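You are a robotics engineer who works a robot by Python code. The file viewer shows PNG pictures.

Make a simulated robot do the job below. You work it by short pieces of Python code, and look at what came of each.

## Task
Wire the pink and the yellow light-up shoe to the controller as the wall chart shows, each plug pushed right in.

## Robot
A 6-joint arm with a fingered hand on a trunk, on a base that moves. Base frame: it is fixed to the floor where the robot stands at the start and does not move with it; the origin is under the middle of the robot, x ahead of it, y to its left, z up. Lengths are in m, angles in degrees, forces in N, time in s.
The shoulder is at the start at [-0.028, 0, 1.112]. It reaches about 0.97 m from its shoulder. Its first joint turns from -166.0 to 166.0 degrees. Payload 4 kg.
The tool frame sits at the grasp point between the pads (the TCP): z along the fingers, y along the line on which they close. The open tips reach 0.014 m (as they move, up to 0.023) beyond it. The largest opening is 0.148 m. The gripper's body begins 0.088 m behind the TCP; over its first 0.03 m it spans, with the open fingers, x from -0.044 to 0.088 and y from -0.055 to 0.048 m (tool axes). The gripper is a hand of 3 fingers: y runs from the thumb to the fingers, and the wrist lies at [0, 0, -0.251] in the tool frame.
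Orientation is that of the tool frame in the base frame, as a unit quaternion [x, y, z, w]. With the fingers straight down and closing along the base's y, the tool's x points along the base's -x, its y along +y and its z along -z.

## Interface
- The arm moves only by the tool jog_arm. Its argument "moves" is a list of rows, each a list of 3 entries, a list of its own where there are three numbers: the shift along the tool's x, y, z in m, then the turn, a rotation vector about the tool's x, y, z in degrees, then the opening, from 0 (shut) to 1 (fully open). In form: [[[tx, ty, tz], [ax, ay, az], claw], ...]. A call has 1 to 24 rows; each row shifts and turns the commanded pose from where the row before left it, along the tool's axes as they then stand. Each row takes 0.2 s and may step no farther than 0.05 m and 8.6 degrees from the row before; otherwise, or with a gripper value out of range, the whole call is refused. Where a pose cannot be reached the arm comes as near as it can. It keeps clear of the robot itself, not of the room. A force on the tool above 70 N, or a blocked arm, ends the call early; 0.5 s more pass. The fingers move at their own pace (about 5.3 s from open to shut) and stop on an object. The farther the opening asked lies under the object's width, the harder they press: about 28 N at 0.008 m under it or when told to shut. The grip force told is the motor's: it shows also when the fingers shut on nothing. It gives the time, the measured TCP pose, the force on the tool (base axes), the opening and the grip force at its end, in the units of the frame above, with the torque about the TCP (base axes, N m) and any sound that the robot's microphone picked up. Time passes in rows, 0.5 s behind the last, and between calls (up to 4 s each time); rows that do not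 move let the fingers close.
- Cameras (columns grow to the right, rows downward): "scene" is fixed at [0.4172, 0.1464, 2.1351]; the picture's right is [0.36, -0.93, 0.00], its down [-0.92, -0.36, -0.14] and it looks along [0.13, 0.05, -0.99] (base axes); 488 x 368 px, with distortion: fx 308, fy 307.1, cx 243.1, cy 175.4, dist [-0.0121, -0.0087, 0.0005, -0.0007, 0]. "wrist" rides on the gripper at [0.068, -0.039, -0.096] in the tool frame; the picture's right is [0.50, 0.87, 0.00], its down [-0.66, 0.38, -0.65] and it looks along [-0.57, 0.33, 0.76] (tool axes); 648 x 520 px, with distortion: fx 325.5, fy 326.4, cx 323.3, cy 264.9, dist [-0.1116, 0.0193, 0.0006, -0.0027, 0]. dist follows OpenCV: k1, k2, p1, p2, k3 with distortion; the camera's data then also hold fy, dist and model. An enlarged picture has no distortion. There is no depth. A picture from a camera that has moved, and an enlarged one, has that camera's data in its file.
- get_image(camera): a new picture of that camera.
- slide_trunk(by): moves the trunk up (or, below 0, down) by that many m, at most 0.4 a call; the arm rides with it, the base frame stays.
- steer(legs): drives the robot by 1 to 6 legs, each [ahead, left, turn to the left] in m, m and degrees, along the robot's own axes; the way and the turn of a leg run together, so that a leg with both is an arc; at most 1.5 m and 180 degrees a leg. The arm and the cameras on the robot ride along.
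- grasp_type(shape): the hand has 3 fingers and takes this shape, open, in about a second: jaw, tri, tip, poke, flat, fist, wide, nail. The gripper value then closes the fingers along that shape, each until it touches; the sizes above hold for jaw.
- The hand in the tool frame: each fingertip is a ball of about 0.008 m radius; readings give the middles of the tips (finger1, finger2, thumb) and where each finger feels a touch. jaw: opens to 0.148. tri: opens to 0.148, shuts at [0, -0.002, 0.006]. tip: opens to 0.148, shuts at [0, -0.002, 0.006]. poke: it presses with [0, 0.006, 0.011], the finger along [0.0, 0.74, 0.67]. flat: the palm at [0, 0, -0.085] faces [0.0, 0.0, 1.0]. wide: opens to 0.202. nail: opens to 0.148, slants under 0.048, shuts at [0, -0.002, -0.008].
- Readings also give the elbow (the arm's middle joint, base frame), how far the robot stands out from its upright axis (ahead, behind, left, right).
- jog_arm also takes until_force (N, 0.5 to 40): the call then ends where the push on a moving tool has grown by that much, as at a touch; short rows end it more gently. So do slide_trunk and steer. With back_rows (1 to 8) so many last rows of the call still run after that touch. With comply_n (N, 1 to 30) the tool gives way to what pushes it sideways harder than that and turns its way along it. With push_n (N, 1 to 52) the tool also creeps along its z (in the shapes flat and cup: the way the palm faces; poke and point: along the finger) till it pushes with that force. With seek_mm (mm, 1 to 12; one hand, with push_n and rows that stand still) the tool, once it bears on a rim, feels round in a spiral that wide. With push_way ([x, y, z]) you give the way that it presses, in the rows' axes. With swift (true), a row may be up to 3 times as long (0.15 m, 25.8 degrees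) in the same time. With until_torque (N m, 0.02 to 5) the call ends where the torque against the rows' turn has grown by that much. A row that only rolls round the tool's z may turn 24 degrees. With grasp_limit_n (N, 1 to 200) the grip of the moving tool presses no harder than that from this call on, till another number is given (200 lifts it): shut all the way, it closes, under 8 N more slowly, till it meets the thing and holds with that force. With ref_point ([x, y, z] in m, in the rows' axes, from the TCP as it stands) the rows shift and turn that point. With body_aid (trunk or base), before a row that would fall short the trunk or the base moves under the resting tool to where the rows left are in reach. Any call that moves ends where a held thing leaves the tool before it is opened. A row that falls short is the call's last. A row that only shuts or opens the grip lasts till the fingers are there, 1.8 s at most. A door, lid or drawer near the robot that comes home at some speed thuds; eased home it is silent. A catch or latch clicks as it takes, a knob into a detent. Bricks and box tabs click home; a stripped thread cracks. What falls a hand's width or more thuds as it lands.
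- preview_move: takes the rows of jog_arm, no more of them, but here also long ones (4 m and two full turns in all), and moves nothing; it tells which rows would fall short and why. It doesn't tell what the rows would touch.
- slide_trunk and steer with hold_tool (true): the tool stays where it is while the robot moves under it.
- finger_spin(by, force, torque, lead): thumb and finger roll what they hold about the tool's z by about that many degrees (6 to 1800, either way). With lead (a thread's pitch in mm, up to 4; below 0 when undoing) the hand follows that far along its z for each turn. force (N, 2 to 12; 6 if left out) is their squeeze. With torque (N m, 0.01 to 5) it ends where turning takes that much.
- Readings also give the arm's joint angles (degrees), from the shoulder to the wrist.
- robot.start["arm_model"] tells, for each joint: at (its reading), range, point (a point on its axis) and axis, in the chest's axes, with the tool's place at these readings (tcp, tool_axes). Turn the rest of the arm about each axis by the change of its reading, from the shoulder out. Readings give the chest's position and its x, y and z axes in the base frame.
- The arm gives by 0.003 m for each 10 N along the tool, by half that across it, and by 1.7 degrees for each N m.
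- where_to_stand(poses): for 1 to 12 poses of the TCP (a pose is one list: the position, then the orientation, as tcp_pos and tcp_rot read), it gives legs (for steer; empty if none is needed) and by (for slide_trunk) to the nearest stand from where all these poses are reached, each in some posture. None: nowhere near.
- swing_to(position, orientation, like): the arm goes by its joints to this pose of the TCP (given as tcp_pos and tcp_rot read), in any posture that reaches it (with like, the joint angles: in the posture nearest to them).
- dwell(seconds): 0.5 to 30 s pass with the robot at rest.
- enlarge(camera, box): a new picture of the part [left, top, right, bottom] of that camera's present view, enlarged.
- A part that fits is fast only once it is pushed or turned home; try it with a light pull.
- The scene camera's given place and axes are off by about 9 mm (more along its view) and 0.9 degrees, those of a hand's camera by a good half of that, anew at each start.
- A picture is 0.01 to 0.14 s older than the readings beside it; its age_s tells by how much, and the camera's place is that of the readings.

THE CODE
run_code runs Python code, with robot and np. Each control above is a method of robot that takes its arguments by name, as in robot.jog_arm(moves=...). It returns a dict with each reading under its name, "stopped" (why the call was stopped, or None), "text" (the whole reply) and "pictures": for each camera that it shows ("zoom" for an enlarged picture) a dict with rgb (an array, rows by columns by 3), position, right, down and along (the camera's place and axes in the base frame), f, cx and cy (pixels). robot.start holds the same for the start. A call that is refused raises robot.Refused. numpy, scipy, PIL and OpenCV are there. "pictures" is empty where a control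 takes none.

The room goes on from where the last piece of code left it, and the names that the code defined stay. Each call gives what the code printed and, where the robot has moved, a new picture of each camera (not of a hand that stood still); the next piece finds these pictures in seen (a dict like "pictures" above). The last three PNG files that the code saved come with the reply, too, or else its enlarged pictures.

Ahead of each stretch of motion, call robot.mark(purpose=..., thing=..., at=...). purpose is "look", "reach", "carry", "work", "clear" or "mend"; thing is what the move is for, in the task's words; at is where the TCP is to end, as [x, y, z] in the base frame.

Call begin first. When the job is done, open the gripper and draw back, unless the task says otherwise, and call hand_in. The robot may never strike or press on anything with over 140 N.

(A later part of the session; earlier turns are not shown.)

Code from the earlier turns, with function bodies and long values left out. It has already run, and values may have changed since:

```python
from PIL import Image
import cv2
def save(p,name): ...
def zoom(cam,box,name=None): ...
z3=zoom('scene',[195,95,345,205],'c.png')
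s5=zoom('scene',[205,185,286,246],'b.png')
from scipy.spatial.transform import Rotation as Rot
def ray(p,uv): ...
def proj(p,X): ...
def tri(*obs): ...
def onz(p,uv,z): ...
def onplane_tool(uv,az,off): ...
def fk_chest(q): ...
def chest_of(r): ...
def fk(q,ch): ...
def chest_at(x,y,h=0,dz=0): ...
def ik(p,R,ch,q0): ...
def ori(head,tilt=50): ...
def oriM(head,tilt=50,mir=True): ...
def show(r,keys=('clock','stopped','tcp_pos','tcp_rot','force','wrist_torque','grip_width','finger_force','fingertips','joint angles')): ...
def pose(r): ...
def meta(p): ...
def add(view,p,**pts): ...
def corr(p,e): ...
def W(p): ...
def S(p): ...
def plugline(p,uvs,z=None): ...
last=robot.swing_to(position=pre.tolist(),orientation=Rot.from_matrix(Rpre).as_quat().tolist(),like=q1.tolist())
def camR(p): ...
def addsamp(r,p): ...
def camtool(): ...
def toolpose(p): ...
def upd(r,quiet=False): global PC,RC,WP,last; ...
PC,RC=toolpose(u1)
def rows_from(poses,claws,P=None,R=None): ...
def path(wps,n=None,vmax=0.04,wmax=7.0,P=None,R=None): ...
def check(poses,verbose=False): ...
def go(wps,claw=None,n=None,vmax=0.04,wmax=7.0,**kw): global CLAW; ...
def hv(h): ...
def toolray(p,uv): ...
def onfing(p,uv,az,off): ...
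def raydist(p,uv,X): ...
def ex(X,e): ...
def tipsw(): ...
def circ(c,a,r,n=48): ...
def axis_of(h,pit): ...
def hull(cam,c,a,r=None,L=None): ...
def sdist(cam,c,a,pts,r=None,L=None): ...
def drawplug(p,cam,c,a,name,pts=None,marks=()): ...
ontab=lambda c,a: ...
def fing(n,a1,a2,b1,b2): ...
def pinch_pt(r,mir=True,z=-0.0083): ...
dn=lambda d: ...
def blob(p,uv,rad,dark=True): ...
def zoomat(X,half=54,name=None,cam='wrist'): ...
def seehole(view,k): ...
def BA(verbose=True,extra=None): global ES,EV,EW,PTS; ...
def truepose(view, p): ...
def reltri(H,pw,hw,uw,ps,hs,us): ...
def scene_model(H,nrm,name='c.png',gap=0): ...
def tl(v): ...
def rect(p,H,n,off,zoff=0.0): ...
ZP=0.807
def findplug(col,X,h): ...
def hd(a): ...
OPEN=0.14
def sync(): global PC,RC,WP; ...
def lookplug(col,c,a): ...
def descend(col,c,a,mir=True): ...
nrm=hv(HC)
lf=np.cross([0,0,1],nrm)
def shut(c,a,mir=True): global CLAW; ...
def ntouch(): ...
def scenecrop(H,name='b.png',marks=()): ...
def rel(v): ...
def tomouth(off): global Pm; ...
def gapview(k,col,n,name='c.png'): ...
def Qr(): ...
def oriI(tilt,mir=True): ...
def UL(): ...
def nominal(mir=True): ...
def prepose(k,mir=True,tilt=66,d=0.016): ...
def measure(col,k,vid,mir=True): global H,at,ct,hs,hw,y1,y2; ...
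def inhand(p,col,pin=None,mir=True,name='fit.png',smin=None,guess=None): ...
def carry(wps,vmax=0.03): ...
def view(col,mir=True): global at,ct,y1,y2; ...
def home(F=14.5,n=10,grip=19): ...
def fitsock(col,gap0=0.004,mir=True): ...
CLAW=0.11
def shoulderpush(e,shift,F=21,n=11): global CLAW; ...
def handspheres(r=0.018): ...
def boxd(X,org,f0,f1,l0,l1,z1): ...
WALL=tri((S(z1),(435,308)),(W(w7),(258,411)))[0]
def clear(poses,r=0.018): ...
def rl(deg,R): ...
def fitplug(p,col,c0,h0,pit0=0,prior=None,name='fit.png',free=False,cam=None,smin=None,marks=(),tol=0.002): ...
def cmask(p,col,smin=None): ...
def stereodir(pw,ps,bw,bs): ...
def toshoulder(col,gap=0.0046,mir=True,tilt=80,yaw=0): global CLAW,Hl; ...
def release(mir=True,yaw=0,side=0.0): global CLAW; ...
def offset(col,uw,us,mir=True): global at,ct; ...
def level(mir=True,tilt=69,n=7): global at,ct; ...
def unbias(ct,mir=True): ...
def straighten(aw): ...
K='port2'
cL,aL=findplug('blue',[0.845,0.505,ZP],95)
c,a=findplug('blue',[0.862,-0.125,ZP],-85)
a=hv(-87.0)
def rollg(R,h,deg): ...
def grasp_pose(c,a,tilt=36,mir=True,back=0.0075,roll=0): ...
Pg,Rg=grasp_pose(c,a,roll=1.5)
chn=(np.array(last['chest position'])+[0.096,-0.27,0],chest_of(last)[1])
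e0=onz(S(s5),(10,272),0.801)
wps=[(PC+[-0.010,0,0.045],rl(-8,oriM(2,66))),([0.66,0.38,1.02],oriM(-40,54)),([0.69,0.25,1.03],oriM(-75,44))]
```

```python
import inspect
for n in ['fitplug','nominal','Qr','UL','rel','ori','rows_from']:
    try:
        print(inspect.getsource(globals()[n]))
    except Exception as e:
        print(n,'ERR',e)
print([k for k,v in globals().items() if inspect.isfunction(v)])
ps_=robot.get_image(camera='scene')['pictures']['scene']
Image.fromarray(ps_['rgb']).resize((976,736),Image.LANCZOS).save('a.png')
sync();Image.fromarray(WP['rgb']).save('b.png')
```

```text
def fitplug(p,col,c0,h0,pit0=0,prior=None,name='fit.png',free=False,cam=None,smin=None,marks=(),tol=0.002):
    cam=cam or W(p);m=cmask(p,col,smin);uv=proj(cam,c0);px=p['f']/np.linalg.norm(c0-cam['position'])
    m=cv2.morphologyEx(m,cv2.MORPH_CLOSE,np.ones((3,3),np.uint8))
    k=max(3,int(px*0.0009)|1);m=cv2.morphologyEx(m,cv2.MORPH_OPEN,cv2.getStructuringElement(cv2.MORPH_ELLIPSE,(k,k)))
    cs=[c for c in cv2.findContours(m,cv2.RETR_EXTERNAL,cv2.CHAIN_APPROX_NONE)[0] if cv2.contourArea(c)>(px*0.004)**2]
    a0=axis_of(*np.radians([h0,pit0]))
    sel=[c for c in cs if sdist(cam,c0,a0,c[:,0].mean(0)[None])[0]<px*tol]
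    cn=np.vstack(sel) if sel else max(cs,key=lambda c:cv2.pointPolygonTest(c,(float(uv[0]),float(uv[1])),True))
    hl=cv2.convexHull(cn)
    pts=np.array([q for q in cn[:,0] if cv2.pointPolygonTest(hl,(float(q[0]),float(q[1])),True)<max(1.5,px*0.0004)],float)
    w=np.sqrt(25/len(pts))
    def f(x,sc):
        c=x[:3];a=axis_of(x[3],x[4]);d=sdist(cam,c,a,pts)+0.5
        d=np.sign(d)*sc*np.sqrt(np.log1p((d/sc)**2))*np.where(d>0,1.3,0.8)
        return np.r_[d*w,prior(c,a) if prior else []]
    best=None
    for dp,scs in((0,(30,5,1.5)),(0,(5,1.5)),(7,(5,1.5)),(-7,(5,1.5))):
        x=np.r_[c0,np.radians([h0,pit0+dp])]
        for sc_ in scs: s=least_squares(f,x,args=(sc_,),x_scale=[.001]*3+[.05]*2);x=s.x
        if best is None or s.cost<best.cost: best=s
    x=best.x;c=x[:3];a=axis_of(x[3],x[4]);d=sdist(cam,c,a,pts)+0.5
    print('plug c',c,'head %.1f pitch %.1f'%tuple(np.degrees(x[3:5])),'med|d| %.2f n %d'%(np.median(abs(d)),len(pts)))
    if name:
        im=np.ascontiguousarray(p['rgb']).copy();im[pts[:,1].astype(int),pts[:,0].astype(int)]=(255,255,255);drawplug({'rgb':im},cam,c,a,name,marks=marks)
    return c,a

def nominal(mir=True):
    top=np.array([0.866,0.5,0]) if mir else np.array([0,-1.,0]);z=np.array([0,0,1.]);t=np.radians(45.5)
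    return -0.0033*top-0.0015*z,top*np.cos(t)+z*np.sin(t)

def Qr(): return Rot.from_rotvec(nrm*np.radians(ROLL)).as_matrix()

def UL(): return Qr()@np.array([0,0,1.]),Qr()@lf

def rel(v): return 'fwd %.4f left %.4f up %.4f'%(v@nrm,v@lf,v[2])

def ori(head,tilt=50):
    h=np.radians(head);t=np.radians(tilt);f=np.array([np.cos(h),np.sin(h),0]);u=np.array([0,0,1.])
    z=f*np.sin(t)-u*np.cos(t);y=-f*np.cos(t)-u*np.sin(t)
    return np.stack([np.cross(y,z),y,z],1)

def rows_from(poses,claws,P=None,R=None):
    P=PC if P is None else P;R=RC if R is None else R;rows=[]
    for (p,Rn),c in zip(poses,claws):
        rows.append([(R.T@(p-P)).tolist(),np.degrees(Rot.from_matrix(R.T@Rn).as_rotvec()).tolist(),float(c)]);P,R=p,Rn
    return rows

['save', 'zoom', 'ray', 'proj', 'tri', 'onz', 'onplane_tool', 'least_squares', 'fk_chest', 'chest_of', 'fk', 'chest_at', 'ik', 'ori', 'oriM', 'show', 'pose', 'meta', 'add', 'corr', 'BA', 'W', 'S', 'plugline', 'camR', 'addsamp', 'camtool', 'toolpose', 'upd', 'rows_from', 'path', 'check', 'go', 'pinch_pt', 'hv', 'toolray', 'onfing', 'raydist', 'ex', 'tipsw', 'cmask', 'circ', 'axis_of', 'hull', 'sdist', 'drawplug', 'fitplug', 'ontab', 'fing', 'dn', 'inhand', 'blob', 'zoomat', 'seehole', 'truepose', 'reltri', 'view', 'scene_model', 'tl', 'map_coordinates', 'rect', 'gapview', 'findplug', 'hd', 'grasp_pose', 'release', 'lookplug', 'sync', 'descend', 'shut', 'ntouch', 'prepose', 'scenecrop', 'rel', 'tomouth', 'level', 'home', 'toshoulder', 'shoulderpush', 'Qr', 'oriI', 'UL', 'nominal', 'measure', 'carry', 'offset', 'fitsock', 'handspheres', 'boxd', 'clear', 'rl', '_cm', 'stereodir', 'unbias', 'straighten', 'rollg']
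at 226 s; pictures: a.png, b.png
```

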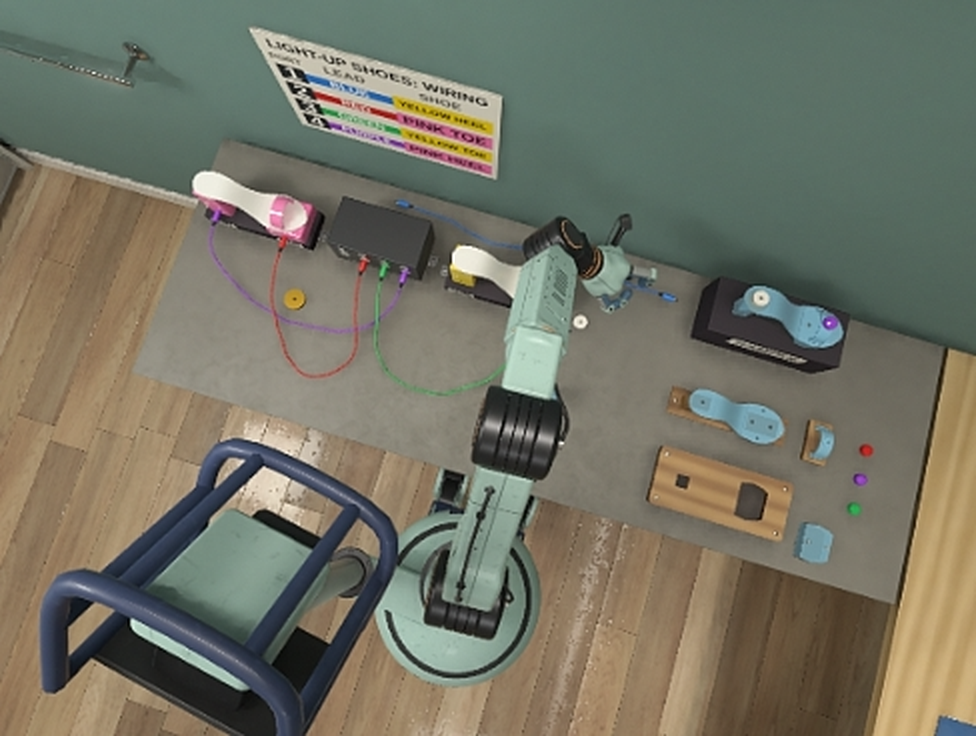

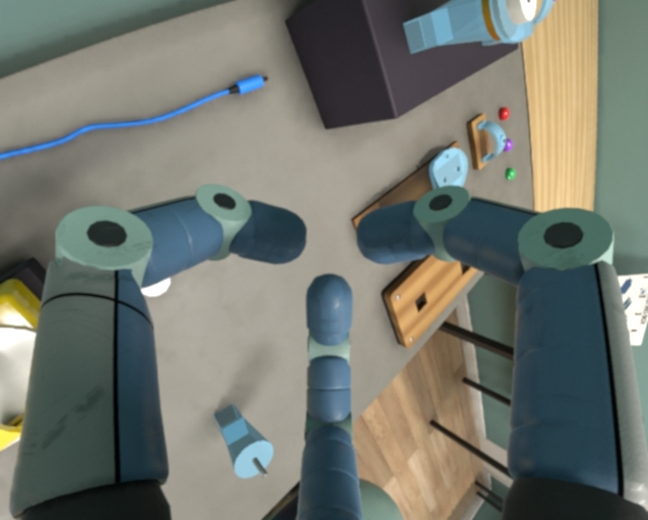

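```python
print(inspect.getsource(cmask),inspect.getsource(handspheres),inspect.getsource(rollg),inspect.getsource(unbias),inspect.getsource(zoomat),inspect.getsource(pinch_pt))
c0_=c.copy();a0_=a.copy()
p=zoomat(c,30)
c1,a1=fitplug(p,'blue',c,hd(a),prior=ontab,tol=0.006)
print(c,a,OPEN)
# wall base line from wrist
for uv in [(0,77),(100,43),(200,9)]:
    X=onz(W(WP),np.array(uv,float),0.801);print(X,(WALL-X)@nrm)
```

```text
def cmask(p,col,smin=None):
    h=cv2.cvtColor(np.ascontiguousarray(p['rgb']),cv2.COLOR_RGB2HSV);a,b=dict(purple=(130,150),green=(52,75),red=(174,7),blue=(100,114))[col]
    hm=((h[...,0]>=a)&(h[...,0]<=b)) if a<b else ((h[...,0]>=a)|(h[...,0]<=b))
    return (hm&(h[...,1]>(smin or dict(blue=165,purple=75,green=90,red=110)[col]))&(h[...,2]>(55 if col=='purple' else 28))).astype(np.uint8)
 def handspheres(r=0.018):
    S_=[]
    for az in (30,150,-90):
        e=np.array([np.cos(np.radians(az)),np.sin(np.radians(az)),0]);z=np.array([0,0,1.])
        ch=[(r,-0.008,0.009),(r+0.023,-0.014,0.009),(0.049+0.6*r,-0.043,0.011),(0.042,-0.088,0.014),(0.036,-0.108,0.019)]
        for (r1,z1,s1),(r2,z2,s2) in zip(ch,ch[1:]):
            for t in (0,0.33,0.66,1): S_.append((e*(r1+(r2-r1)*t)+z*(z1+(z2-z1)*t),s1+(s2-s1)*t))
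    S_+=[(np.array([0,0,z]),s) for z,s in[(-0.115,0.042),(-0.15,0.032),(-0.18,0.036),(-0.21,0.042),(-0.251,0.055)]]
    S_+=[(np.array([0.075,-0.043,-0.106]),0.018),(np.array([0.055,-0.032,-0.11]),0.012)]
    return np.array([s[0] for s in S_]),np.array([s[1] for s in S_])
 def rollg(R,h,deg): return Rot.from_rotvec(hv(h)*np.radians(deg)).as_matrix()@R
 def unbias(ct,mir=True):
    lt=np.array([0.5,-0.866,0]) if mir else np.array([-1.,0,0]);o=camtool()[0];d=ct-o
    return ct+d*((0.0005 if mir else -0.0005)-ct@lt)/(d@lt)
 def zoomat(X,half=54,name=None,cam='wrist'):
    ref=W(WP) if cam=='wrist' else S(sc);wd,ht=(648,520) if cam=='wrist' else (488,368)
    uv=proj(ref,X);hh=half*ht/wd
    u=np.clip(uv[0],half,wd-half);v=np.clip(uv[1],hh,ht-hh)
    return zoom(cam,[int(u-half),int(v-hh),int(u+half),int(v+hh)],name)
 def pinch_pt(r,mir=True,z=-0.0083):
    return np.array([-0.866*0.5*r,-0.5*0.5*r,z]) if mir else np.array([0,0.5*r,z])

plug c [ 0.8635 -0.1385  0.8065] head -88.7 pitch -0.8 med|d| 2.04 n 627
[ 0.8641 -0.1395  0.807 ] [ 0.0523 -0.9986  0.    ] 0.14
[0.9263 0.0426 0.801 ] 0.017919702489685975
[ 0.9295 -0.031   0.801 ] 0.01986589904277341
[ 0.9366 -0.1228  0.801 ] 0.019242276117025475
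at 226 s; pictures: fit.png
```

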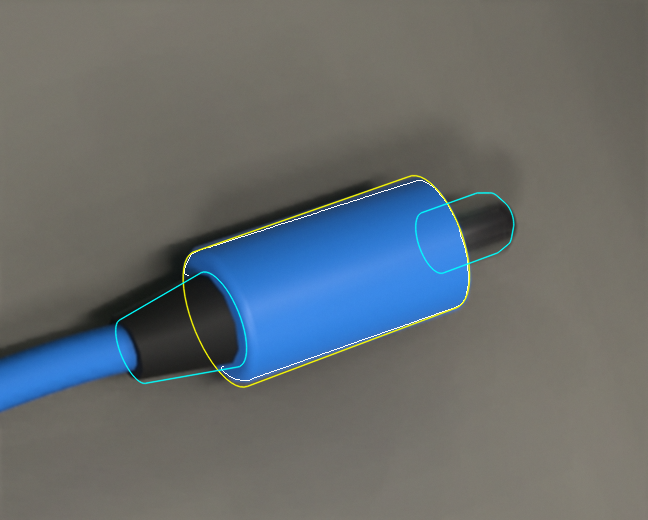

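```python
c=c1.copy();a=hv(-87.2)
Pg,Rg=grasp_pose(c,a,roll=1.5)
wps=[(Pg+[-0.018,0.012,0.075],rollg(oriM(-84,38),-84,1.5)),(Pg+[-0.002,0,0.022],Rg)]
ps=path(wps,vmax=0.035);check(ps);clear(ps);clear([(Pg,Rg)])
print(robot.preview_move(moves=rows_from(ps,[CLAW]*len(ps)))['text'])
print(Pg,Rg)
```

```text
rows 9 ik err 0.0 max dq 6.8 min [ -5.  31.   0.  54. 127. -59. -14.] max [  7.  62.   0.  87. 137. -54.  -9.]
{'table': (0.019, 8), 'wall': (0.005, 8)}
{'table': (-0.003, 0), 'wall': (0.003, 0)}
every row is in reach
fingertips at the last pose, as now bent (base frame): [[0.863, -0.153, 0.848], [0.845, -0.132, 0.832], [0.877, -0.13, 0.832]]
[ 0.8638 -0.1423  0.8085] [[ 0.5201 -0.8526  0.0499]
 [-0.676  -0.4467 -0.586 ]
 [ 0.522   0.2711 -0.8087]]
at 226 s; pictures: scene, wrist
```

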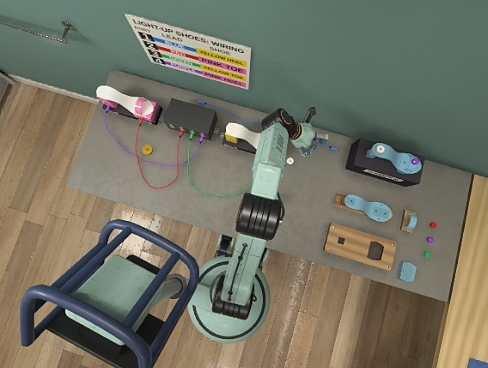

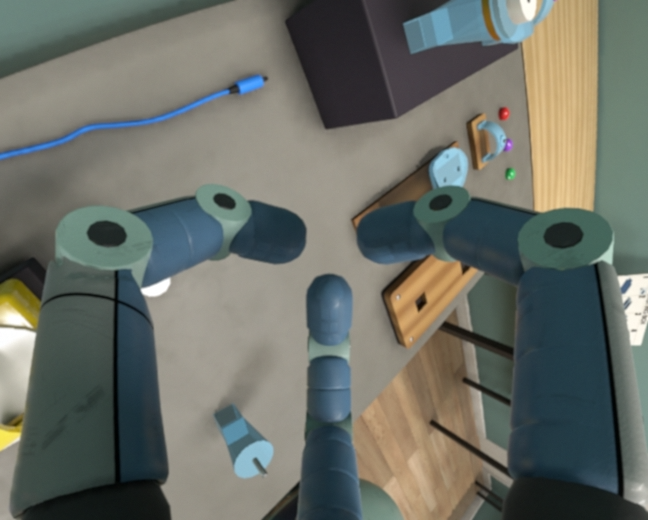

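```python
Pg,Rg=grasp_pose(c,a,roll=2.0)
robot.mark(purpose='reach',thing='blue lead plug',at=Pg.tolist())
wps=[(Pg+[-0.024,0.014,0.075],rollg(oriM(-84,38),-84,2)),(Pg+[-0.007,0,0.022],Rg)]
ps=path(wps,vmax=0.035);clear(ps)
go(wps,vmax=0.035)
c,a=lookplug('blue',c,a1)
zoomat(PC+RC@np.array([0.068,-0.039,-0.096]),40,'a.png',cam='scene');
```

```text
{'table': (0.019, 8), 'wall': (0.011, 8)}
rows 9 ik err 0.0 max dq 6.5 min [ -5.  31.   0.  57. 127. -59. -12.] max [  7.  61.   0.  87. 136. -53.  -9.]
clock: 227.9
tcp_pos: [0.8569, -0.1429, 0.8325]
force: [-0.1, 0.0, -0.2]
wrist_torque: [-0.03, -0.02, -0.01]
grip_width: 0.0212
finger_force: 0.1
fingertips: [[0.0164, 0.0088, -0.0072], [-0.0155, 0.0099, -0.0084], [-0.0005, -0.018, -0.0079]]
joint angles: [7.1, 61.1, 0.0, 57.1, 136.1, -54.4, -11.9]
joints allow a turn about the tool's z of: [180.0, -160.0]
PC [ 0.8557 -0.1444  0.8328]
err [-0.0011 -0.002   0.0023] [-0.1043  0.1544  0.088 ]
plug c [ 0.8634 -0.1412  0.8069] head -90.0 pitch 0.5 med|d| 0.95 n 237
pinch rel plug: along -0.0088 left -0.0088 z 0.0272
at 228 s; pictures: scene, wrist, fit.png, a.png
```

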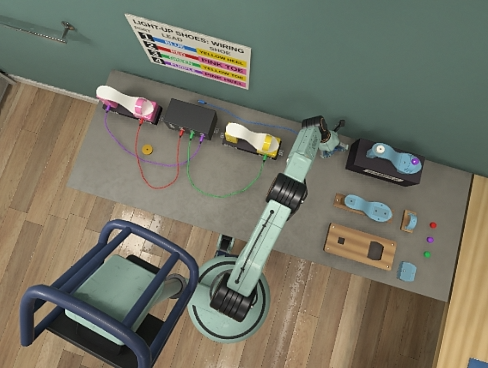

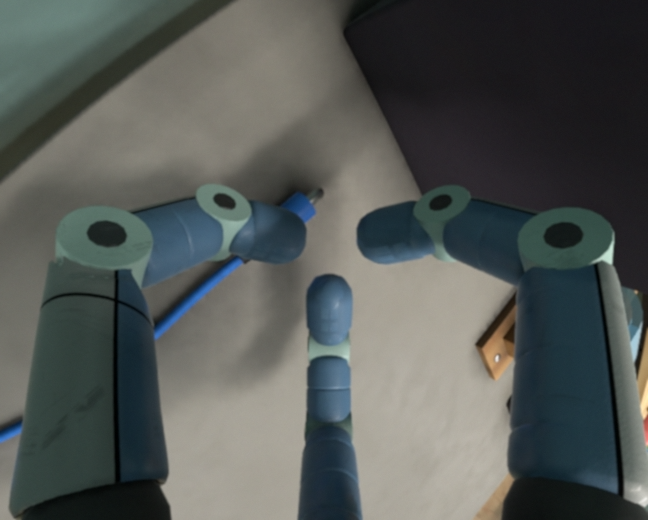

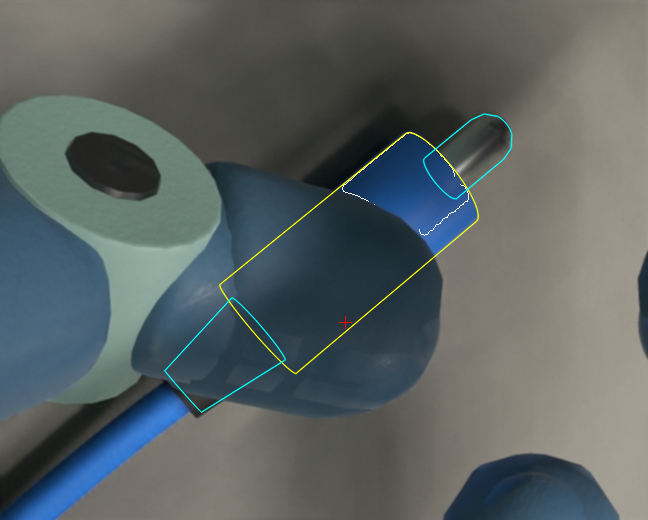

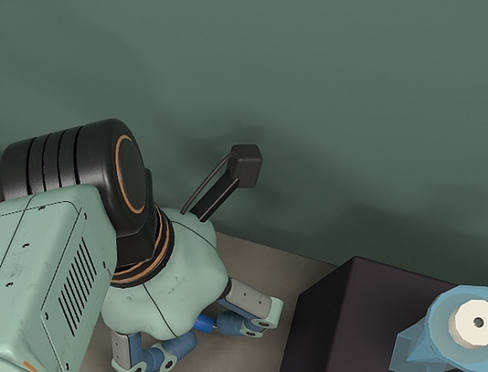

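```python
a=hv(-89.3)
Pg,Rg=grasp_pose(c,hv(-88),roll=1.8)
go([(Pg+[0,0,0.012],Rg),(Pg+[0,0,-0.006],Rg)],vmax=0.0045,until_force=3)
sync();p=zoomat(c,80,'a.png')
h=cv2.cvtColor(np.ascontiguousarray(p['rgb']),cv2.COLOR_RGB2HSV)
Image.fromarray(np.hstack([np.clip((h[...,0].astype(int)-95)*10,0,255).astype(np.uint8),h[...,1]])).save('b.png')
c,a=lookplug('blue',c,a)
```

```text
rows 10 ik err 0.0 max dq 1.8 min [  7.  61.   0.  51. 136. -56. -13.] max [  7.  66.   0.  57. 137. -55. -12.]
clock: 230.2
tcp_pos: [0.8654, -0.1428, 0.8102]
force: [-0.2, 1.0, 2.6]
wrist_torque: [0.04, 0.03, 0.01]
grip_width: 0.0205
finger_force: 0.0
fingertips: [[0.0164, 0.0088, -0.0072], [-0.0154, 0.0093, -0.0077], [-0.0005, -0.018, -0.0079]]
touch: [-, [-0.0382, 0.0169, -0.0069], -]
joint angles: [6.9, 65.9, 0.0, 50.6, 137.1, -56.2, -12.5]
joints allow a turn about the tool's z of: [180.0, -160.0]
stopped in row 9: the force on the tool changed by as much as was asked; the commanded pose now lies on the row's line, as far along as the tool got
PC [ 0.8652 -0.1429  0.8084]
err [0.0015 0.0022 0.0059] [-0.1093 -0.1619 -0.1274]
plug c [ 0.8647 -0.1394  0.8066] head -87.1 pitch 0.4 med|d| 2.14 n 456
pinch rel plug: along -0.0085 left 0.0003 z 0.0027
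at 230 s; pictures: scene, wrist, a.png, b.png, fit.png
```

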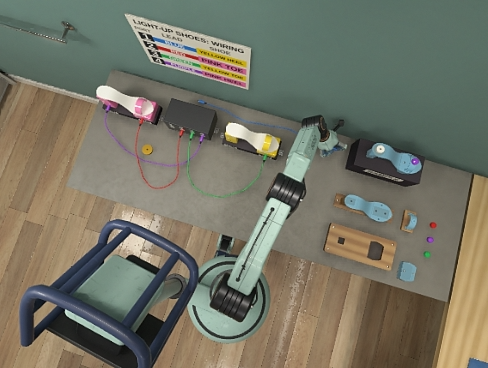

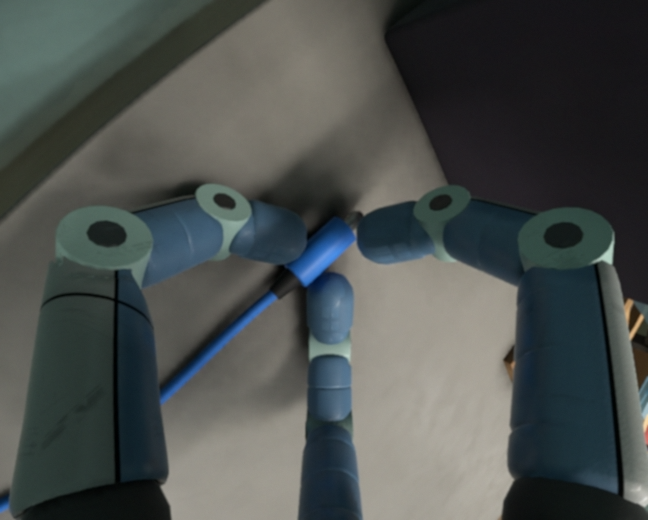

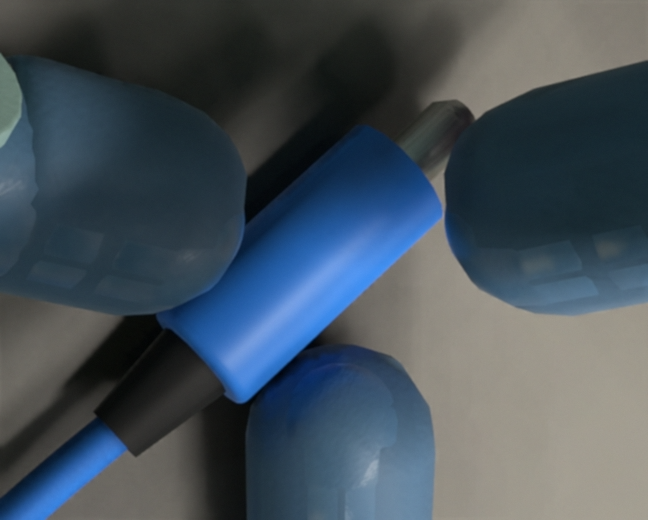

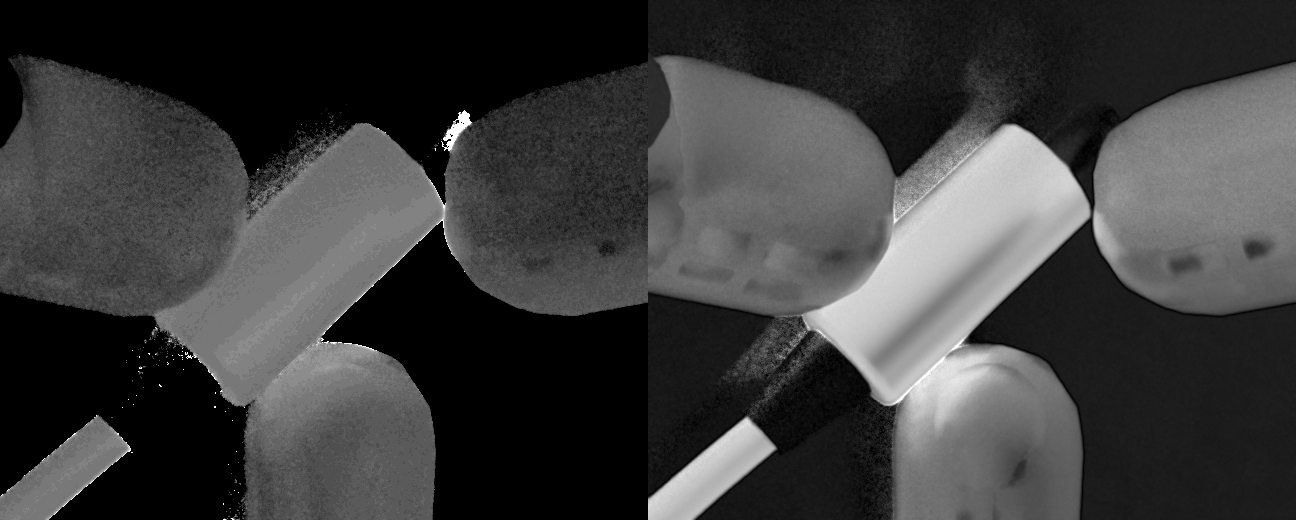

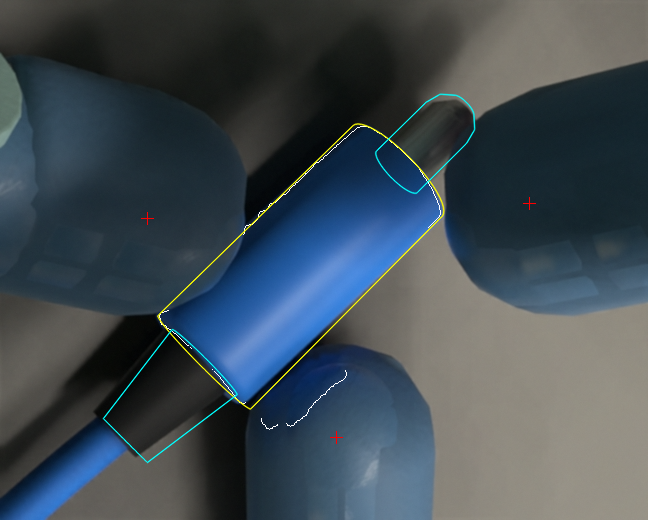

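```python
shut(c,hv(-88.5));print(ntouch(),last['grip_width'])
sync();y1=zoom('wrist',[255,165,425,315],'a.png')
```

```text
clock: 231.6
tcp_pos: [0.8633, -0.144, 0.8093]
force: [0.8, -0.4, 2.3]
mean force: [0.03, 0.04, 2.52]
wrist_torque: [0.04, 0.04, 0.0]
grip_width: 0.0099
finger_force: 5.1
fingertips: [[0.0065, 0.0029, -0.0109], [-0.0109, 0.0081, -0.0083], [-0.0004, -0.0146, -0.0088]]
touch: [[0.001, 0.0005, -0.004], [-0.0092, 0.002, -0.0012], [-0.0053, -0.0084, -0.002]]
joint angles: [7.0, 66.0, 0.0, 50.7, 137.0, -56.0, -12.4]
joints allow a turn about the tool's z of: [180.0, -160.0]
PC [ 0.8644 -0.1449  0.807 ]
3 0.0099
at 232 s; pictures: scene, wrist, a.png
```

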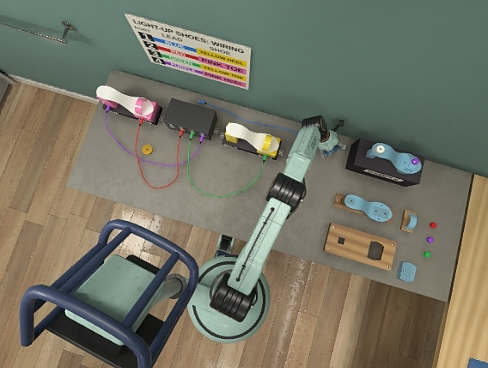

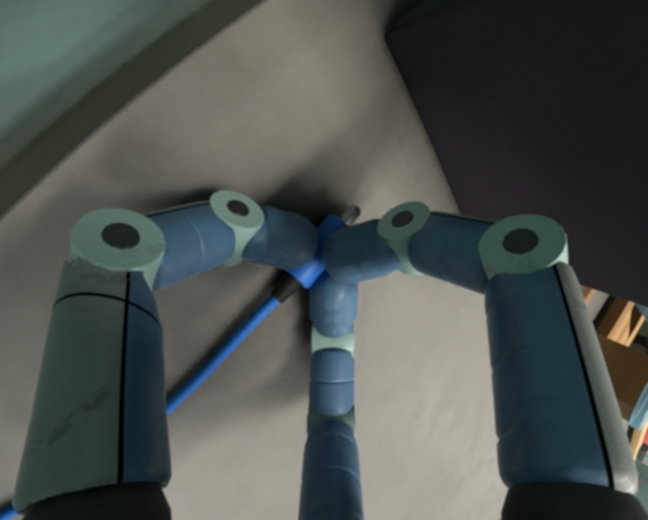

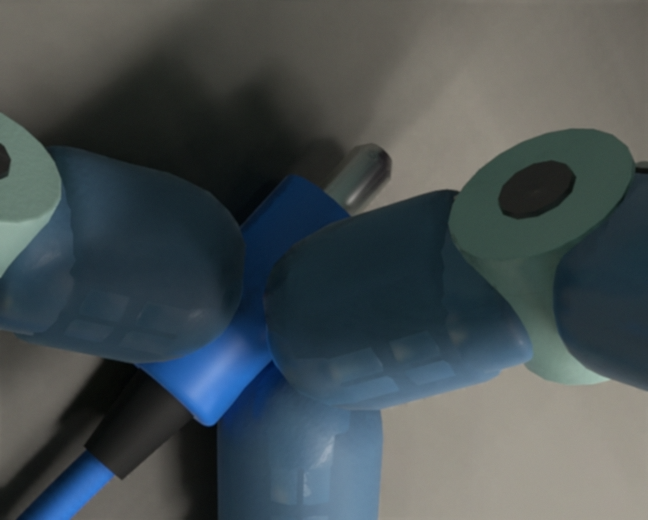

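```python
f=hv(-88.5);l=np.cross([0,0,1],f)
for nm,arr in(('touch',last['touch']),('tips',last['fingertips'])):
    for t in arr:
        X=PC+RC@np.array(t)-c;print(nm,'along %.4f left %.4f z %.4f'%(X@f,X@l,X[2]))
ct,at=inhand(y1,'blue',pin=np.array([368,166.]),guess=(RC.T@(c-PC),RC.T@f))
print(PC+RC@ct,RC@at)
```

```text
touch along 0.0040 left -0.0005 z 0.0042
touch along -0.0008 left -0.0067 z -0.0030
touch along -0.0028 left 0.0043 z -0.0031
tips along 0.0048 left -0.0001 z 0.0133
tips along -0.0037 left -0.0131 z 0.0034
tips along -0.0060 left 0.0118 z 0.0033
plug c [ 0.8659 -0.1404  0.8103] head -79.1 pitch -5.3 med|d| 3.10 n 286
in hand: top -0.0017 left 0.0018 z -0.0053 | rel tilt 41.8 yaw 8.9
[ 0.8659 -0.1404  0.8103] [ 0.1886 -0.9777 -0.0922]
at 232 s; pictures: fit.png
```

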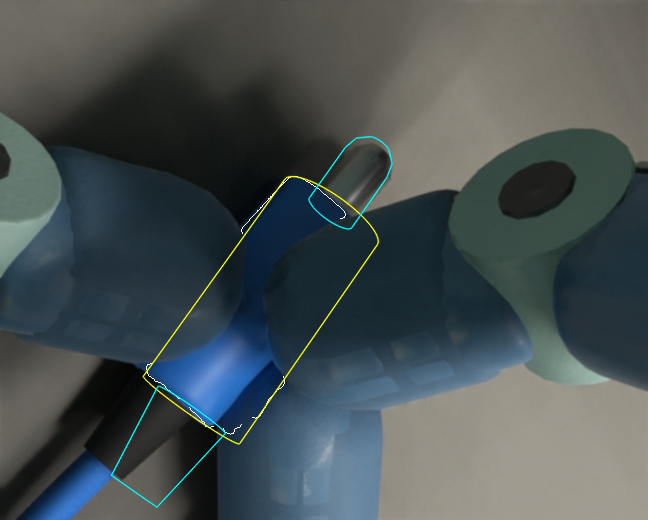

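```python
ROLL=-32;K='port1';Pi,Ri=prepose(K);print(Pi)
print([ (j['range']) for j in robot.start['arm_model']['joints']] if isinstance(robot.start['arm_model'],dict) and 'joints' in robot.start['arm_model'] else robot.start['arm_model'])
P0=PC+[0,0,0.017]
wpsA=[((0.852,-0.125,0.93),oriM(-82,42)),((0.845,-0.02,1.18),oriM(-60,55)),((0.85,0.10,1.42),oriM(-38,68)),((0.845,0.13,1.60),oriM(-28,78))]
psA=path(wpsA,vmax=0.042,P=P0,R=RC);check(psA,True);clear(psA)
wpsB=[((0.80,0.155,1.625),oriM(-24,80)),((0.70,0.21,1.61),oriM(-18,76)),((0.625,0.25,1.50),oriM(-12,70))]
psB=path(wpsB,vmax=0.03,P=psA[-1][0],R=psA[-1][1])
wpsC=[((0.61,0.27,1.42),oriM(-10,68)),((0.565,0.40,1.24),rl(-8,oriM(-4,62))),((0.56,0.53,1.04),rl(-22,oriM(4,62))),(Pi+[-0.03,-0.002,0.025],Ri),(Pi,Ri)]
psC=path(wpsC,vmax=0.035,P=psB[-1][0],R=psB[-1][1])
check(psA+psB+psC,True);clear(psC)
```

```text
[0.662  0.5544 0.8522]
{'at': [-38.6, -5.2, 0.0, 117.6, -5.9, 61.23, -48.85], 'range': [[-164.0, 164.0], [-84.0, 118.0], [0.0, 0.0], [2.0, 147.0], [-164.0, 164.0], [-115.0, 115.0], [-172.0, 172.0]], 'point': [[0.03, 0.0, -0.1675], [0.03, 0.0, 0.0], [0.0221, -0.0063, 0.1119], [0.0331, 0.0025, 0.3763], [0.1243, 0.0753, 0.3693], [0.2941, 0.2109, 0.2798], [0.3042, 0.2109, 0.2105]], 'axis': [[0.0, 0.0, -1.0], [-0.6239, 0.7815, 0.0], [0.0, 0.0, 0.0], [-0.6239, 0.7815, 0.0], [0.7226, 0.5768, -0.381], [-0.6512, 0.753, -0.095], [0.1444, 0.0, -0.9895]], 'slides': [False, False, False, False, False, False, False], 'tcp': [0.3303, 0.2109, 0.0317], 'tool_axes': [[-0.9895, 0.0, -0.1444], [0.0, 1.0, 0.0], [0.1444, 0.0, -0.9895]]}
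rows 22 ik err 0.0 max dq 10.4 min [-24.  13.   0.  22. 114. -68. -79.] max [  7.  63.   0.  79. 137. -56. -13.]
[[  7.  63.   0.  53. 137. -56. -13.]
 [  6.  59.   0.  57. 135. -57. -13.]
 [  5.  54.   0.  62. 132. -57. -13.]
 [  4.  49.   0.  66. 130. -58. -14.]
 [  2.  44.   0.  71. 127. -58. -14.]
 [  1.  39.   0.  74. 125. -58. -15.]
 [ -1.  34.   0.  77. 123. -58. -16.]
 [ -3.  31.   0.  78. 121. -59. -18.]
 [ -5.  27.   0.  79. 120. -60. -20.]
 [ -7.  24.   0.  79. 119. -61. -23.]
 [-10.  21.   0.  79. 117. -62. -26.]
 [-12.  19.   0.  77. 116. -62. -29.]
 [-14.  17.   0.  76. 115. -63. -32.]
 [-16.  16.   0.  73. 115. -64. -36.]
 [-18.  14.   0.  70. 114. -64. -40.]
 [-20.  14.   0.  66. 115. -64. -45.]
 [-21.  13.   0.  61. 115. -64. -50.]
 [-22.  14.   0.  55. 115. -64. -55.]
 [-23.  15.   0.  48. 117. -64. -62.]
 [-23.  18.   0.  37. 119. -65. -69.]
 [-24.  21.   0.  28. 121. -67. -76.]
 [-24.  23.   0.  22. 122. -68. -79.]]
{'table': (0.02, 0), 'wall': (0.004, 0)}
rows 59 ik err 0.0 max dq 10.4 min [-72. -17.   0.  22.  81. -74. -79.] max [  7.  64.   0. 114. 137. -56.  -5.]
[[  7.  63.   0.  53. 137. -56. -13.]
 [  6.  59.   0.  57. 135. -57. -13.]
 [  5.  54.   0.  62. 132. -57. -13.]
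 [  4.  49.   0.  66. 130. -58. -14.]
 [  2.  44.   0.  71. 127. -58. -14.]
 [  1.  39.   0.  74. 125. -58. -15.]
 [ -1.  34.   0.  77. 123. -58. -16.]
 [ -3.  31.   0.  78. 121. -59. -18.]
 [ -5.  27.   0.  79. 120. -60. -20.]
 [ -7.  24.   0.  79. 119. -61. -23.]
 [-10.  21.   0.  79. 117. -62. -26.]
 [-12.  19.   0.  77. 116. -62. -29.]
 [-14.  17.   0.  76. 115. -63. -32.]
 [-16.  16.   0.  73. 115. -64. -36.]
 [-18.  14.   0.  70. 114. -64. -40.]
 [-20.  14.   0.  66. 115. -64. -45.]
 [-21.  13.   0.  61. 115. -64. -50.]
 [-22.  14.   0.  55. 115. -64. -55.]
 [-23.  15.   0.  48. 117. -64. -62.]
 [-23.  18.   0.  37. 119. -65. -69.]
 [-24.  21.   0.  28. 121. -67. -76.]
 [-24.  23.   0.  22. 122. -68. -79.]
 [-24.  22.   0.  24. 122. -67. -78.]
 [-26.  19.   0.  28. 121. -66. -77.]
 [-28.  13.   0.  37. 118. -65. -74.]
 [-32.   8.   0.  44. 116. -65. -72.]
 [-36.   4.   0.  50. 114. -67. -69.]
 [-40.   0.   0.  56. 112. -69. -67.]
 [-44.  -3.   0.  60. 111. -71. -65.]
 [-48.  -5.   0.  64. 110. -73. -64.]
 [-51.  -8.   0.  70. 109. -74. -60.]
 [-53. -11.   0.  77. 109. -74. -56.]
 [-55. -13.   0.  84. 108. -74. -52.]
 [-56. -15.   0.  88. 108. -73. -50.]
 [-56. -15.   0.  90. 108. -73. -49.]
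 [-56. -16.   0.  91. 108. -73. -48.]
 [-57. -16.   0.  95. 107. -72. -45.]
 [-58. -17.   0. 101. 107. -70. -40.]
 [-59. -17.   0. 106. 106. -70. -36.]
 [-61. -16.   0. 109. 105. -70. -32.]
 [-63. -13.   0. 111. 104. -71. -28.]
 [-66. -10.   0. 113. 103. -72. -25.]
 [-68.  -7.   0. 114. 103. -72. -22.]
 [-69.  -3.   0. 114. 103. -72. -19.]
 [-70.   1.   0. 114. 102. -72. -16.]
 [-70.   6.   0. 114. 101. -71. -14.]
 [-71.  11.   0. 113. 100. -71. -12.]
 [-72.  16.   0. 111.  99. -71. -11.]
 [-72.  21.   0. 109.  98. -71. -10.]
 [-72.  26.   0. 106.  97. -71.  -9.]
 [-72.  31.   0. 105.  96. -71.  -9.]
 [-72.  35.   0. 103.  94. -70.  -8.]
 [-71.  40.   0. 101.  92. -71.  -6.]
 [-70.  46.   0.  99.  90. -71.  -5.]
 [-68.  51.   0.  95.  87. -71.  -5.]
 [-66.  56.   0.  90.  85. -71.  -6.]
 [-64.  61.   0.  86.  83. -71.  -7.]
 [-62.  63.   0.  83.  81. -70.  -7.]
 [-62.  64.   0.  82.  81. -69.  -8.]]
{'table': (0.004, 23), 'ctrl': (0.018, 23), 'gold': (0.026, 22)}
at 232 s; pictures: none, as the robot has not moved
```

```python
allp=psA+psB+psC
sub=allp[2::3]+[allp[-1]]
print(robot.preview_move(moves=rows_from(sub,[0.0]*len(sub)))['text'])
```

```text
would fall short: row 10, 11, 12, 13, 14, 15, 16, 17, 18, 19, 20 (row 10: the arm would meet the robot's body; short by 0.082 m and 6.0 degrees; another posture of the arm reaches the last pose; with body_aid the robot looks for a place from which the rows are in reach)
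fingertips at the last pose, as now bent (base frame): [[0.653, 0.559, 0.864], [0.652, 0.542, 0.86], [0.65, 0.562, 0.846]]
at 232 s; pictures: scene, wrist
```

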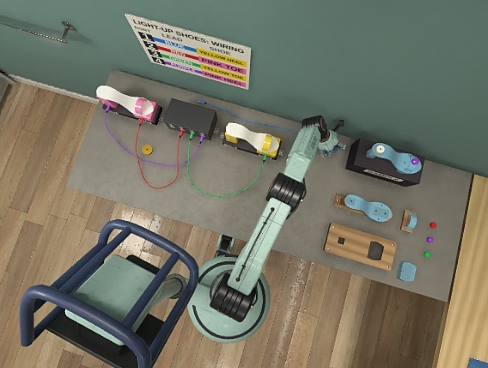

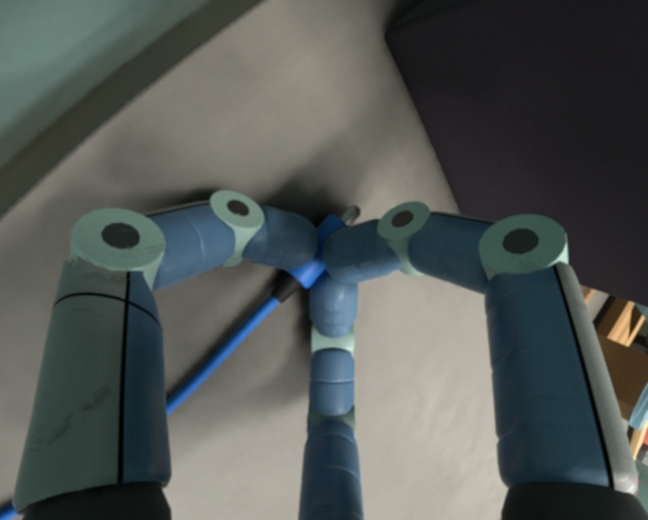

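```python
def prev(wps,P=None,R=None):
    rows=rows_from([(np.array(p,float),R_) for p,R_ in wps],[0.0]*len(wps))
    return robot.preview_move(moves=rows)['text'].split('\n')[0][:170]
base=[((0.852,-0.125,0.93),oriM(-82,42)),((0.845,-0.02,1.18),oriM(-55,55)),((0.85,0.10,1.42),oriM(-25,68))]
for hh in (0,10,20,30,45):
    w=base+[((0.845,0.13,1.60),oriM(-10,78)),((0.70,0.21,1.61),oriM(hh*0.7,76)),((0.625,0.26,1.45),oriM(hh,70)),((0.575,0.41,1.24),oriM(hh,62)),((0.56,0.53,1.04),rl(-15,oriM(4+hh*0.5,62))),(Pi,Ri)]
    print(hh,prev(w));check(path(w))
```

```text
0 would fall short: row 6, 7, 8, 9 (row 6: the arm would meet the robot's body; short by 0.122 m and 4.0 degrees; another posture of the arm reaches the last pose; with bod
rows 53 ik err 0.0 max dq 9.3 min [-72. -22.   0.  46.  81. -69. -91.] max [  7.  65.   0. 116. 145. -46.  -0.]
10 would fall short: row 6, 7, 8, 9 (row 6: the arm would meet the robot's body; short by 0.062 m and 3.0 degrees; another posture of the arm reaches the last pose; with bod
rows 53 ik err 0.0 max dq 9.4 min [-71. -26.   0.  46.  81. -69. -96.] max [  7.  65.   0. 121. 150. -40.  -0.]
20 would fall short: row 5, 8, 9 (row 5: joint 4 at its end (1 is at the shoulder); short by 0.029 m and 5.0 degrees; another posture of the arm reaches the last pose; with 
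rows 53 ik err 0.03 max dq 13.6 min [ -70.  -29.    0.   46.   81.  -69. -109.] max [  7.  65.   0. 125. 164. -27.   0.]
30 would fall short: row 5, 6, 7, 8, 9 (row 5: joint 4 at its end (1 is at the shoulder); short by 0.082 m and 17.0 degrees; another posture of the arm reaches the last pose
rows 52 ik err 0.1377 max dq 25.1 min [ -69.  -29.    0.   46.   80.  -69. -110.] max [  7.  65.   0. 128. 164. -17.   0.]
45 would fall short: row 5, 6, 7, 8, 9 (row 5: joint 4 at its end (1 is at the shoulder); short by 0.114 m and 29.0 degrees; another posture of the arm reaches the last pose
rows 54 ik err 0.9609 max dq 11.5 min [ -46.  -30.    0.   45.  115.  -58. -116.] max [  7.  65.   0. 129. 164.  16. -12.]
at 232 s; pictures: scene, wrist
```

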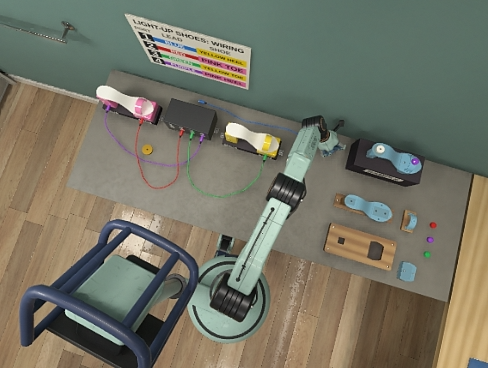

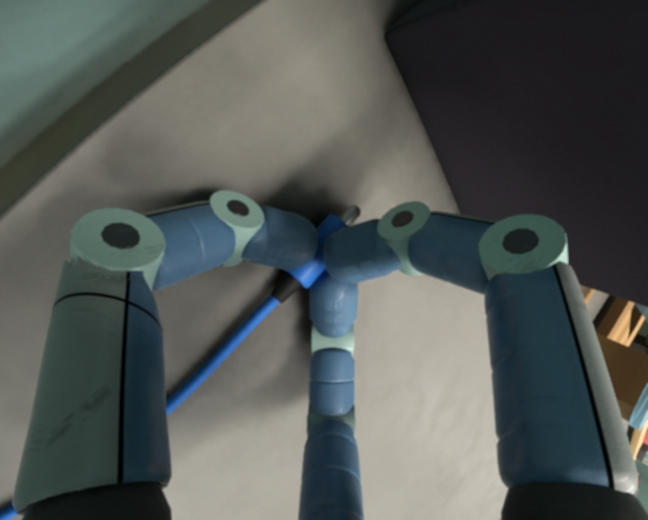

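```python
def qof(w):
    q=np.array(last['joint angles']);ch=chest_of(last);out=[]
    P_,R_=PC,RC
    for wp in w:
        for p,R in path([wp],P=P_,R=R_): q,e=ik(p,R,ch,q)
        out.append(np.r_[q.round(),round(e,3)]);P_,R_=np.array(wp[0],float),wp[1]
    return np.array(out)
base=[((0.852,-0.125,0.93),oriM(-82,42)),((0.845,-0.02,1.18),oriM(-55,55)),((0.85,0.10,1.42),oriM(-30,68))]
for hh,tt in ((10,48),(20,45),(30,45)):
    w=base+[((0.83,0.12,1.59),oriM(-20,70)),((0.70,0.17,1.60),oriM(hh*0.3-6,58)),((0.64,0.23,1.44),oriM(hh,tt)),((0.61,0.32,1.31),oriM(hh,tt)),((0.58,0.42,1.17),oriM(hh,tt+4)),((0.56,0.53,1.02),rl(-15,oriM(4+hh*0.5,58))),(Pi,Ri)]
    print(hh,tt,prev(w));print(qof(w))
```

```text
10 48 would fall short: row 9, 10 (row 9: the arm would meet the robot's body; short by 0.157 m and 13.0 degrees; another posture of the arm reaches the last pose; with body_ai
[[   4.   50.    0.   65.  130.  -58.  -14.    0.]
 [  -7.   21.    0.   83.  117.  -56.  -25.    0.]
 [ -18.    9.    0.   71.  118.  -53.  -52.    0.]
 [ -19.   17.    0.   26.  139.  -68.  -89.    0.]
 [ -25.   -0.    0.   41.  154.  -77. -101.    0.]
 [ -30.  -17.    0.   86.  159.  -59.  -98.    0.]
 [ -47.  -16.    0.  108.  136.  -48.  -65.    0.]
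 [ -60.   -1.    0.  120.  104.  -45.  -19.    0.]
 [ -70.   31.    0.  108.   93.  -60.   -3.    0.]
 [ -62.   64.    0.   82.   81.  -69.   -8.    0.]]
20 45 would fall short: row 6, 7, 9, 10 (row 6: joint 4 at its end (1 is at the shoulder); short by 0.101 m and 14.0 degrees; another posture of the arm reaches the last pose; 
[[   4.      50.       0.      65.     130.     -58.     -14.       0.   ]
 [  -7.      21.       0.      83.     117.     -56.     -25.       0.   ]
 [ -18.       9.       0.      71.     118.     -53.     -52.       0.   ]
 [ -19.      17.       0.      26.     139.     -68.     -89.       0.   ]
 [ -22.      -1.       0.      42.     159.     -75.    -105.       0.   ]
 [ -28.     -17.       0.      84.     164.     -61.    -109.       0.092]
 [ -41.     -17.       0.     106.     153.     -43.     -88.       0.   ]
 [ -55.      -5.       0.     122.     110.     -33.     -34.       0.   ]
 [ -69.      28.       0.     112.      89.     -56.      -4.       0.   ]
 [ -62.      64.       0.      82.      81.     -69.      -8.       0.   ]]
30 45 would fall short: row 6, 7, 9, 10 (row 6: joint 4 at its end (1 is at the shoulder); short by 0.169 m and 28.0 degrees; another posture of the arm reaches the last pose; 
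[[   4.      50.       0.      65.     130.     -58.     -14.       0.   ]
 [  -7.      21.       0.      83.     117.     -56.     -25.       0.   ]
 [ -18.       9.       0.      71.     118.     -53.     -52.       0.   ]
 [ -19.      17.       0.      26.     139.     -68.     -89.       0.   ]
 [ -19.      -2.       0.      43.     164.     -74.    -109.       0.   ]
 [ -29.     -17.       0.      85.     164.     -60.    -115.       0.207]
 [ -36.     -18.       0.     107.     164.     -40.    -106.       0.036]
 [ -50.      -7.       0.     124.     115.     -22.     -48.       0.   ]
 [ -68.      26.       0.     114.      85.     -51.      -4.       0.   ]
 [ -62.      64.       0.      82.      81.     -69.      -8.       0.   ]]
at 232 s; pictures: scene, wrist
```

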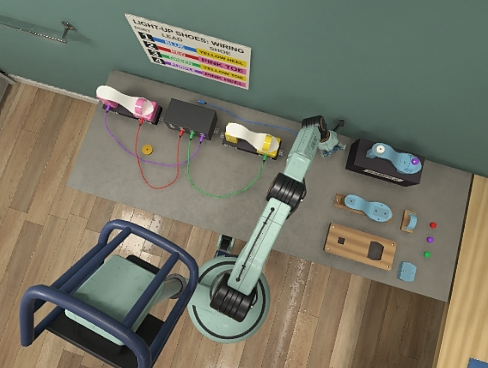

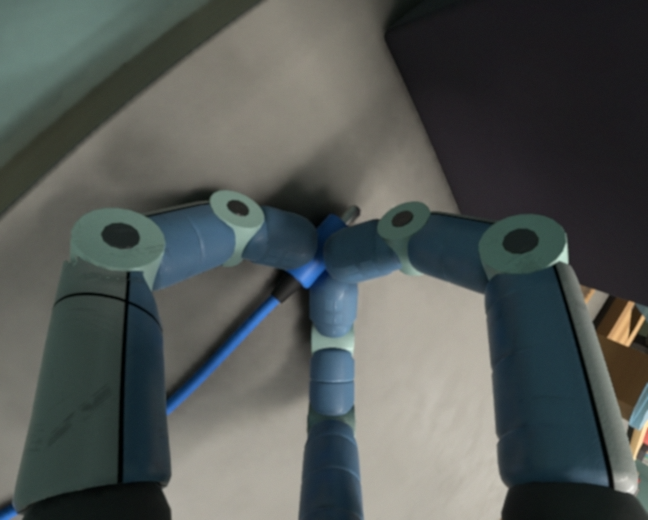

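```python
P0=PC+[0,0,0.017]
wpsA=[((0.850,-0.125,0.93),oriM(-82,42)),((0.848,-0.02,1.18),oriM(-58,52)),((0.855,0.10,1.41),oriM(-36,64))]
wpsB=[((0.85,0.112,1.53),oriM(-30,70)),((0.815,0.125,1.60),oriM(-24,71)),((0.71,0.165,1.605),oriM(-11,60)),((0.655,0.205,1.52),oriM(2,51)),((0.64,0.23,1.435),oriM(7,48)),((0.63,0.27,1.385),oriM(10,48))]
wpsC=[((0.612,0.33,1.30),oriM(12,48)),((0.588,0.41,1.16),oriM(15,50)),((0.585,0.49,1.01),rl(-12,oriM(14,54))),(Pi+[-0.045,-0.012,0.045],rl(-27,oriM(7,62))),(Pi+[-0.014,0,0.010],Ri),(Pi,Ri)]
psA=path(wpsA,vmax=0.04,P=P0,R=RC);psB=path(wpsB,vmax=0.03,P=psA[-1][0],R=psA[-1][1]);psC=path(wpsC,vmax=0.033,P=psB[-1][0],R=psB[-1][1])
print(len(psA),len(psB),len(psC));check(psA+psB+psC);clear(psA+psB);clear(psC)
print(qof(wpsA+wpsB+wpsC))
print(prev(wpsA+psB[:21]))
print(prev(wpsA+wpsB+psC[1::2]+[psC[-1]]))
```

```text
18 22 22
rows 62 ik err 0.0 max dq 13.6 min [-65. -18.   0.  20.  81. -80. -94.] max [  7.  64.   0. 123. 155. -37.  -0.]
{'table': (0.02, 0), 'wall': (0.004, 0)}
{'table': (0.004, 21), 'ctrl': (0.018, 21), 'gold': (0.026, 20)}
[[  4.  50.   0.  66. 130. -58. -13.   0.]
 [ -7.  23.   0.  78. 123. -59. -29.   0.]
 [-19.  14.   0.  62. 121. -62. -53.   0.]
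 [-20.  17.   0.  40. 125. -66. -71.   0.]
 [-22.  19.   0.  23. 132. -72. -86.   0.]
 [-29.   3.   0.  37. 143. -79. -93.   0.]
 [-31. -11.   0.  67. 154. -71. -95.   0.]
 [-32. -17.   0.  86. 155. -60. -93.   0.]
 [-38. -18.   0.  96. 150. -53. -85.   0.]
 [-47. -15.   0. 108. 136. -46. -66.   0.]
 [-55.  -3.   0. 122. 105. -36. -25.   0.]
 [-63.  25.   0. 116.  86. -49.  -2.   0.]
 [-65.  52.   0.  95.  85. -65.  -4.   0.]
 [-63.  62.   0.  84.  82. -70.  -7.   0.]
 [-62.  64.   0.  82.  81. -69.  -8.   0.]]
every row is in reach
would fall short: row 15, 16, 17, 18, 19, 20, 21 (row 15: the arm would meet the robot's body; short by 0.028 m and 2.0 degrees; another posture of the arm reaches the la
at 232 s; pictures: scene, wrist
```

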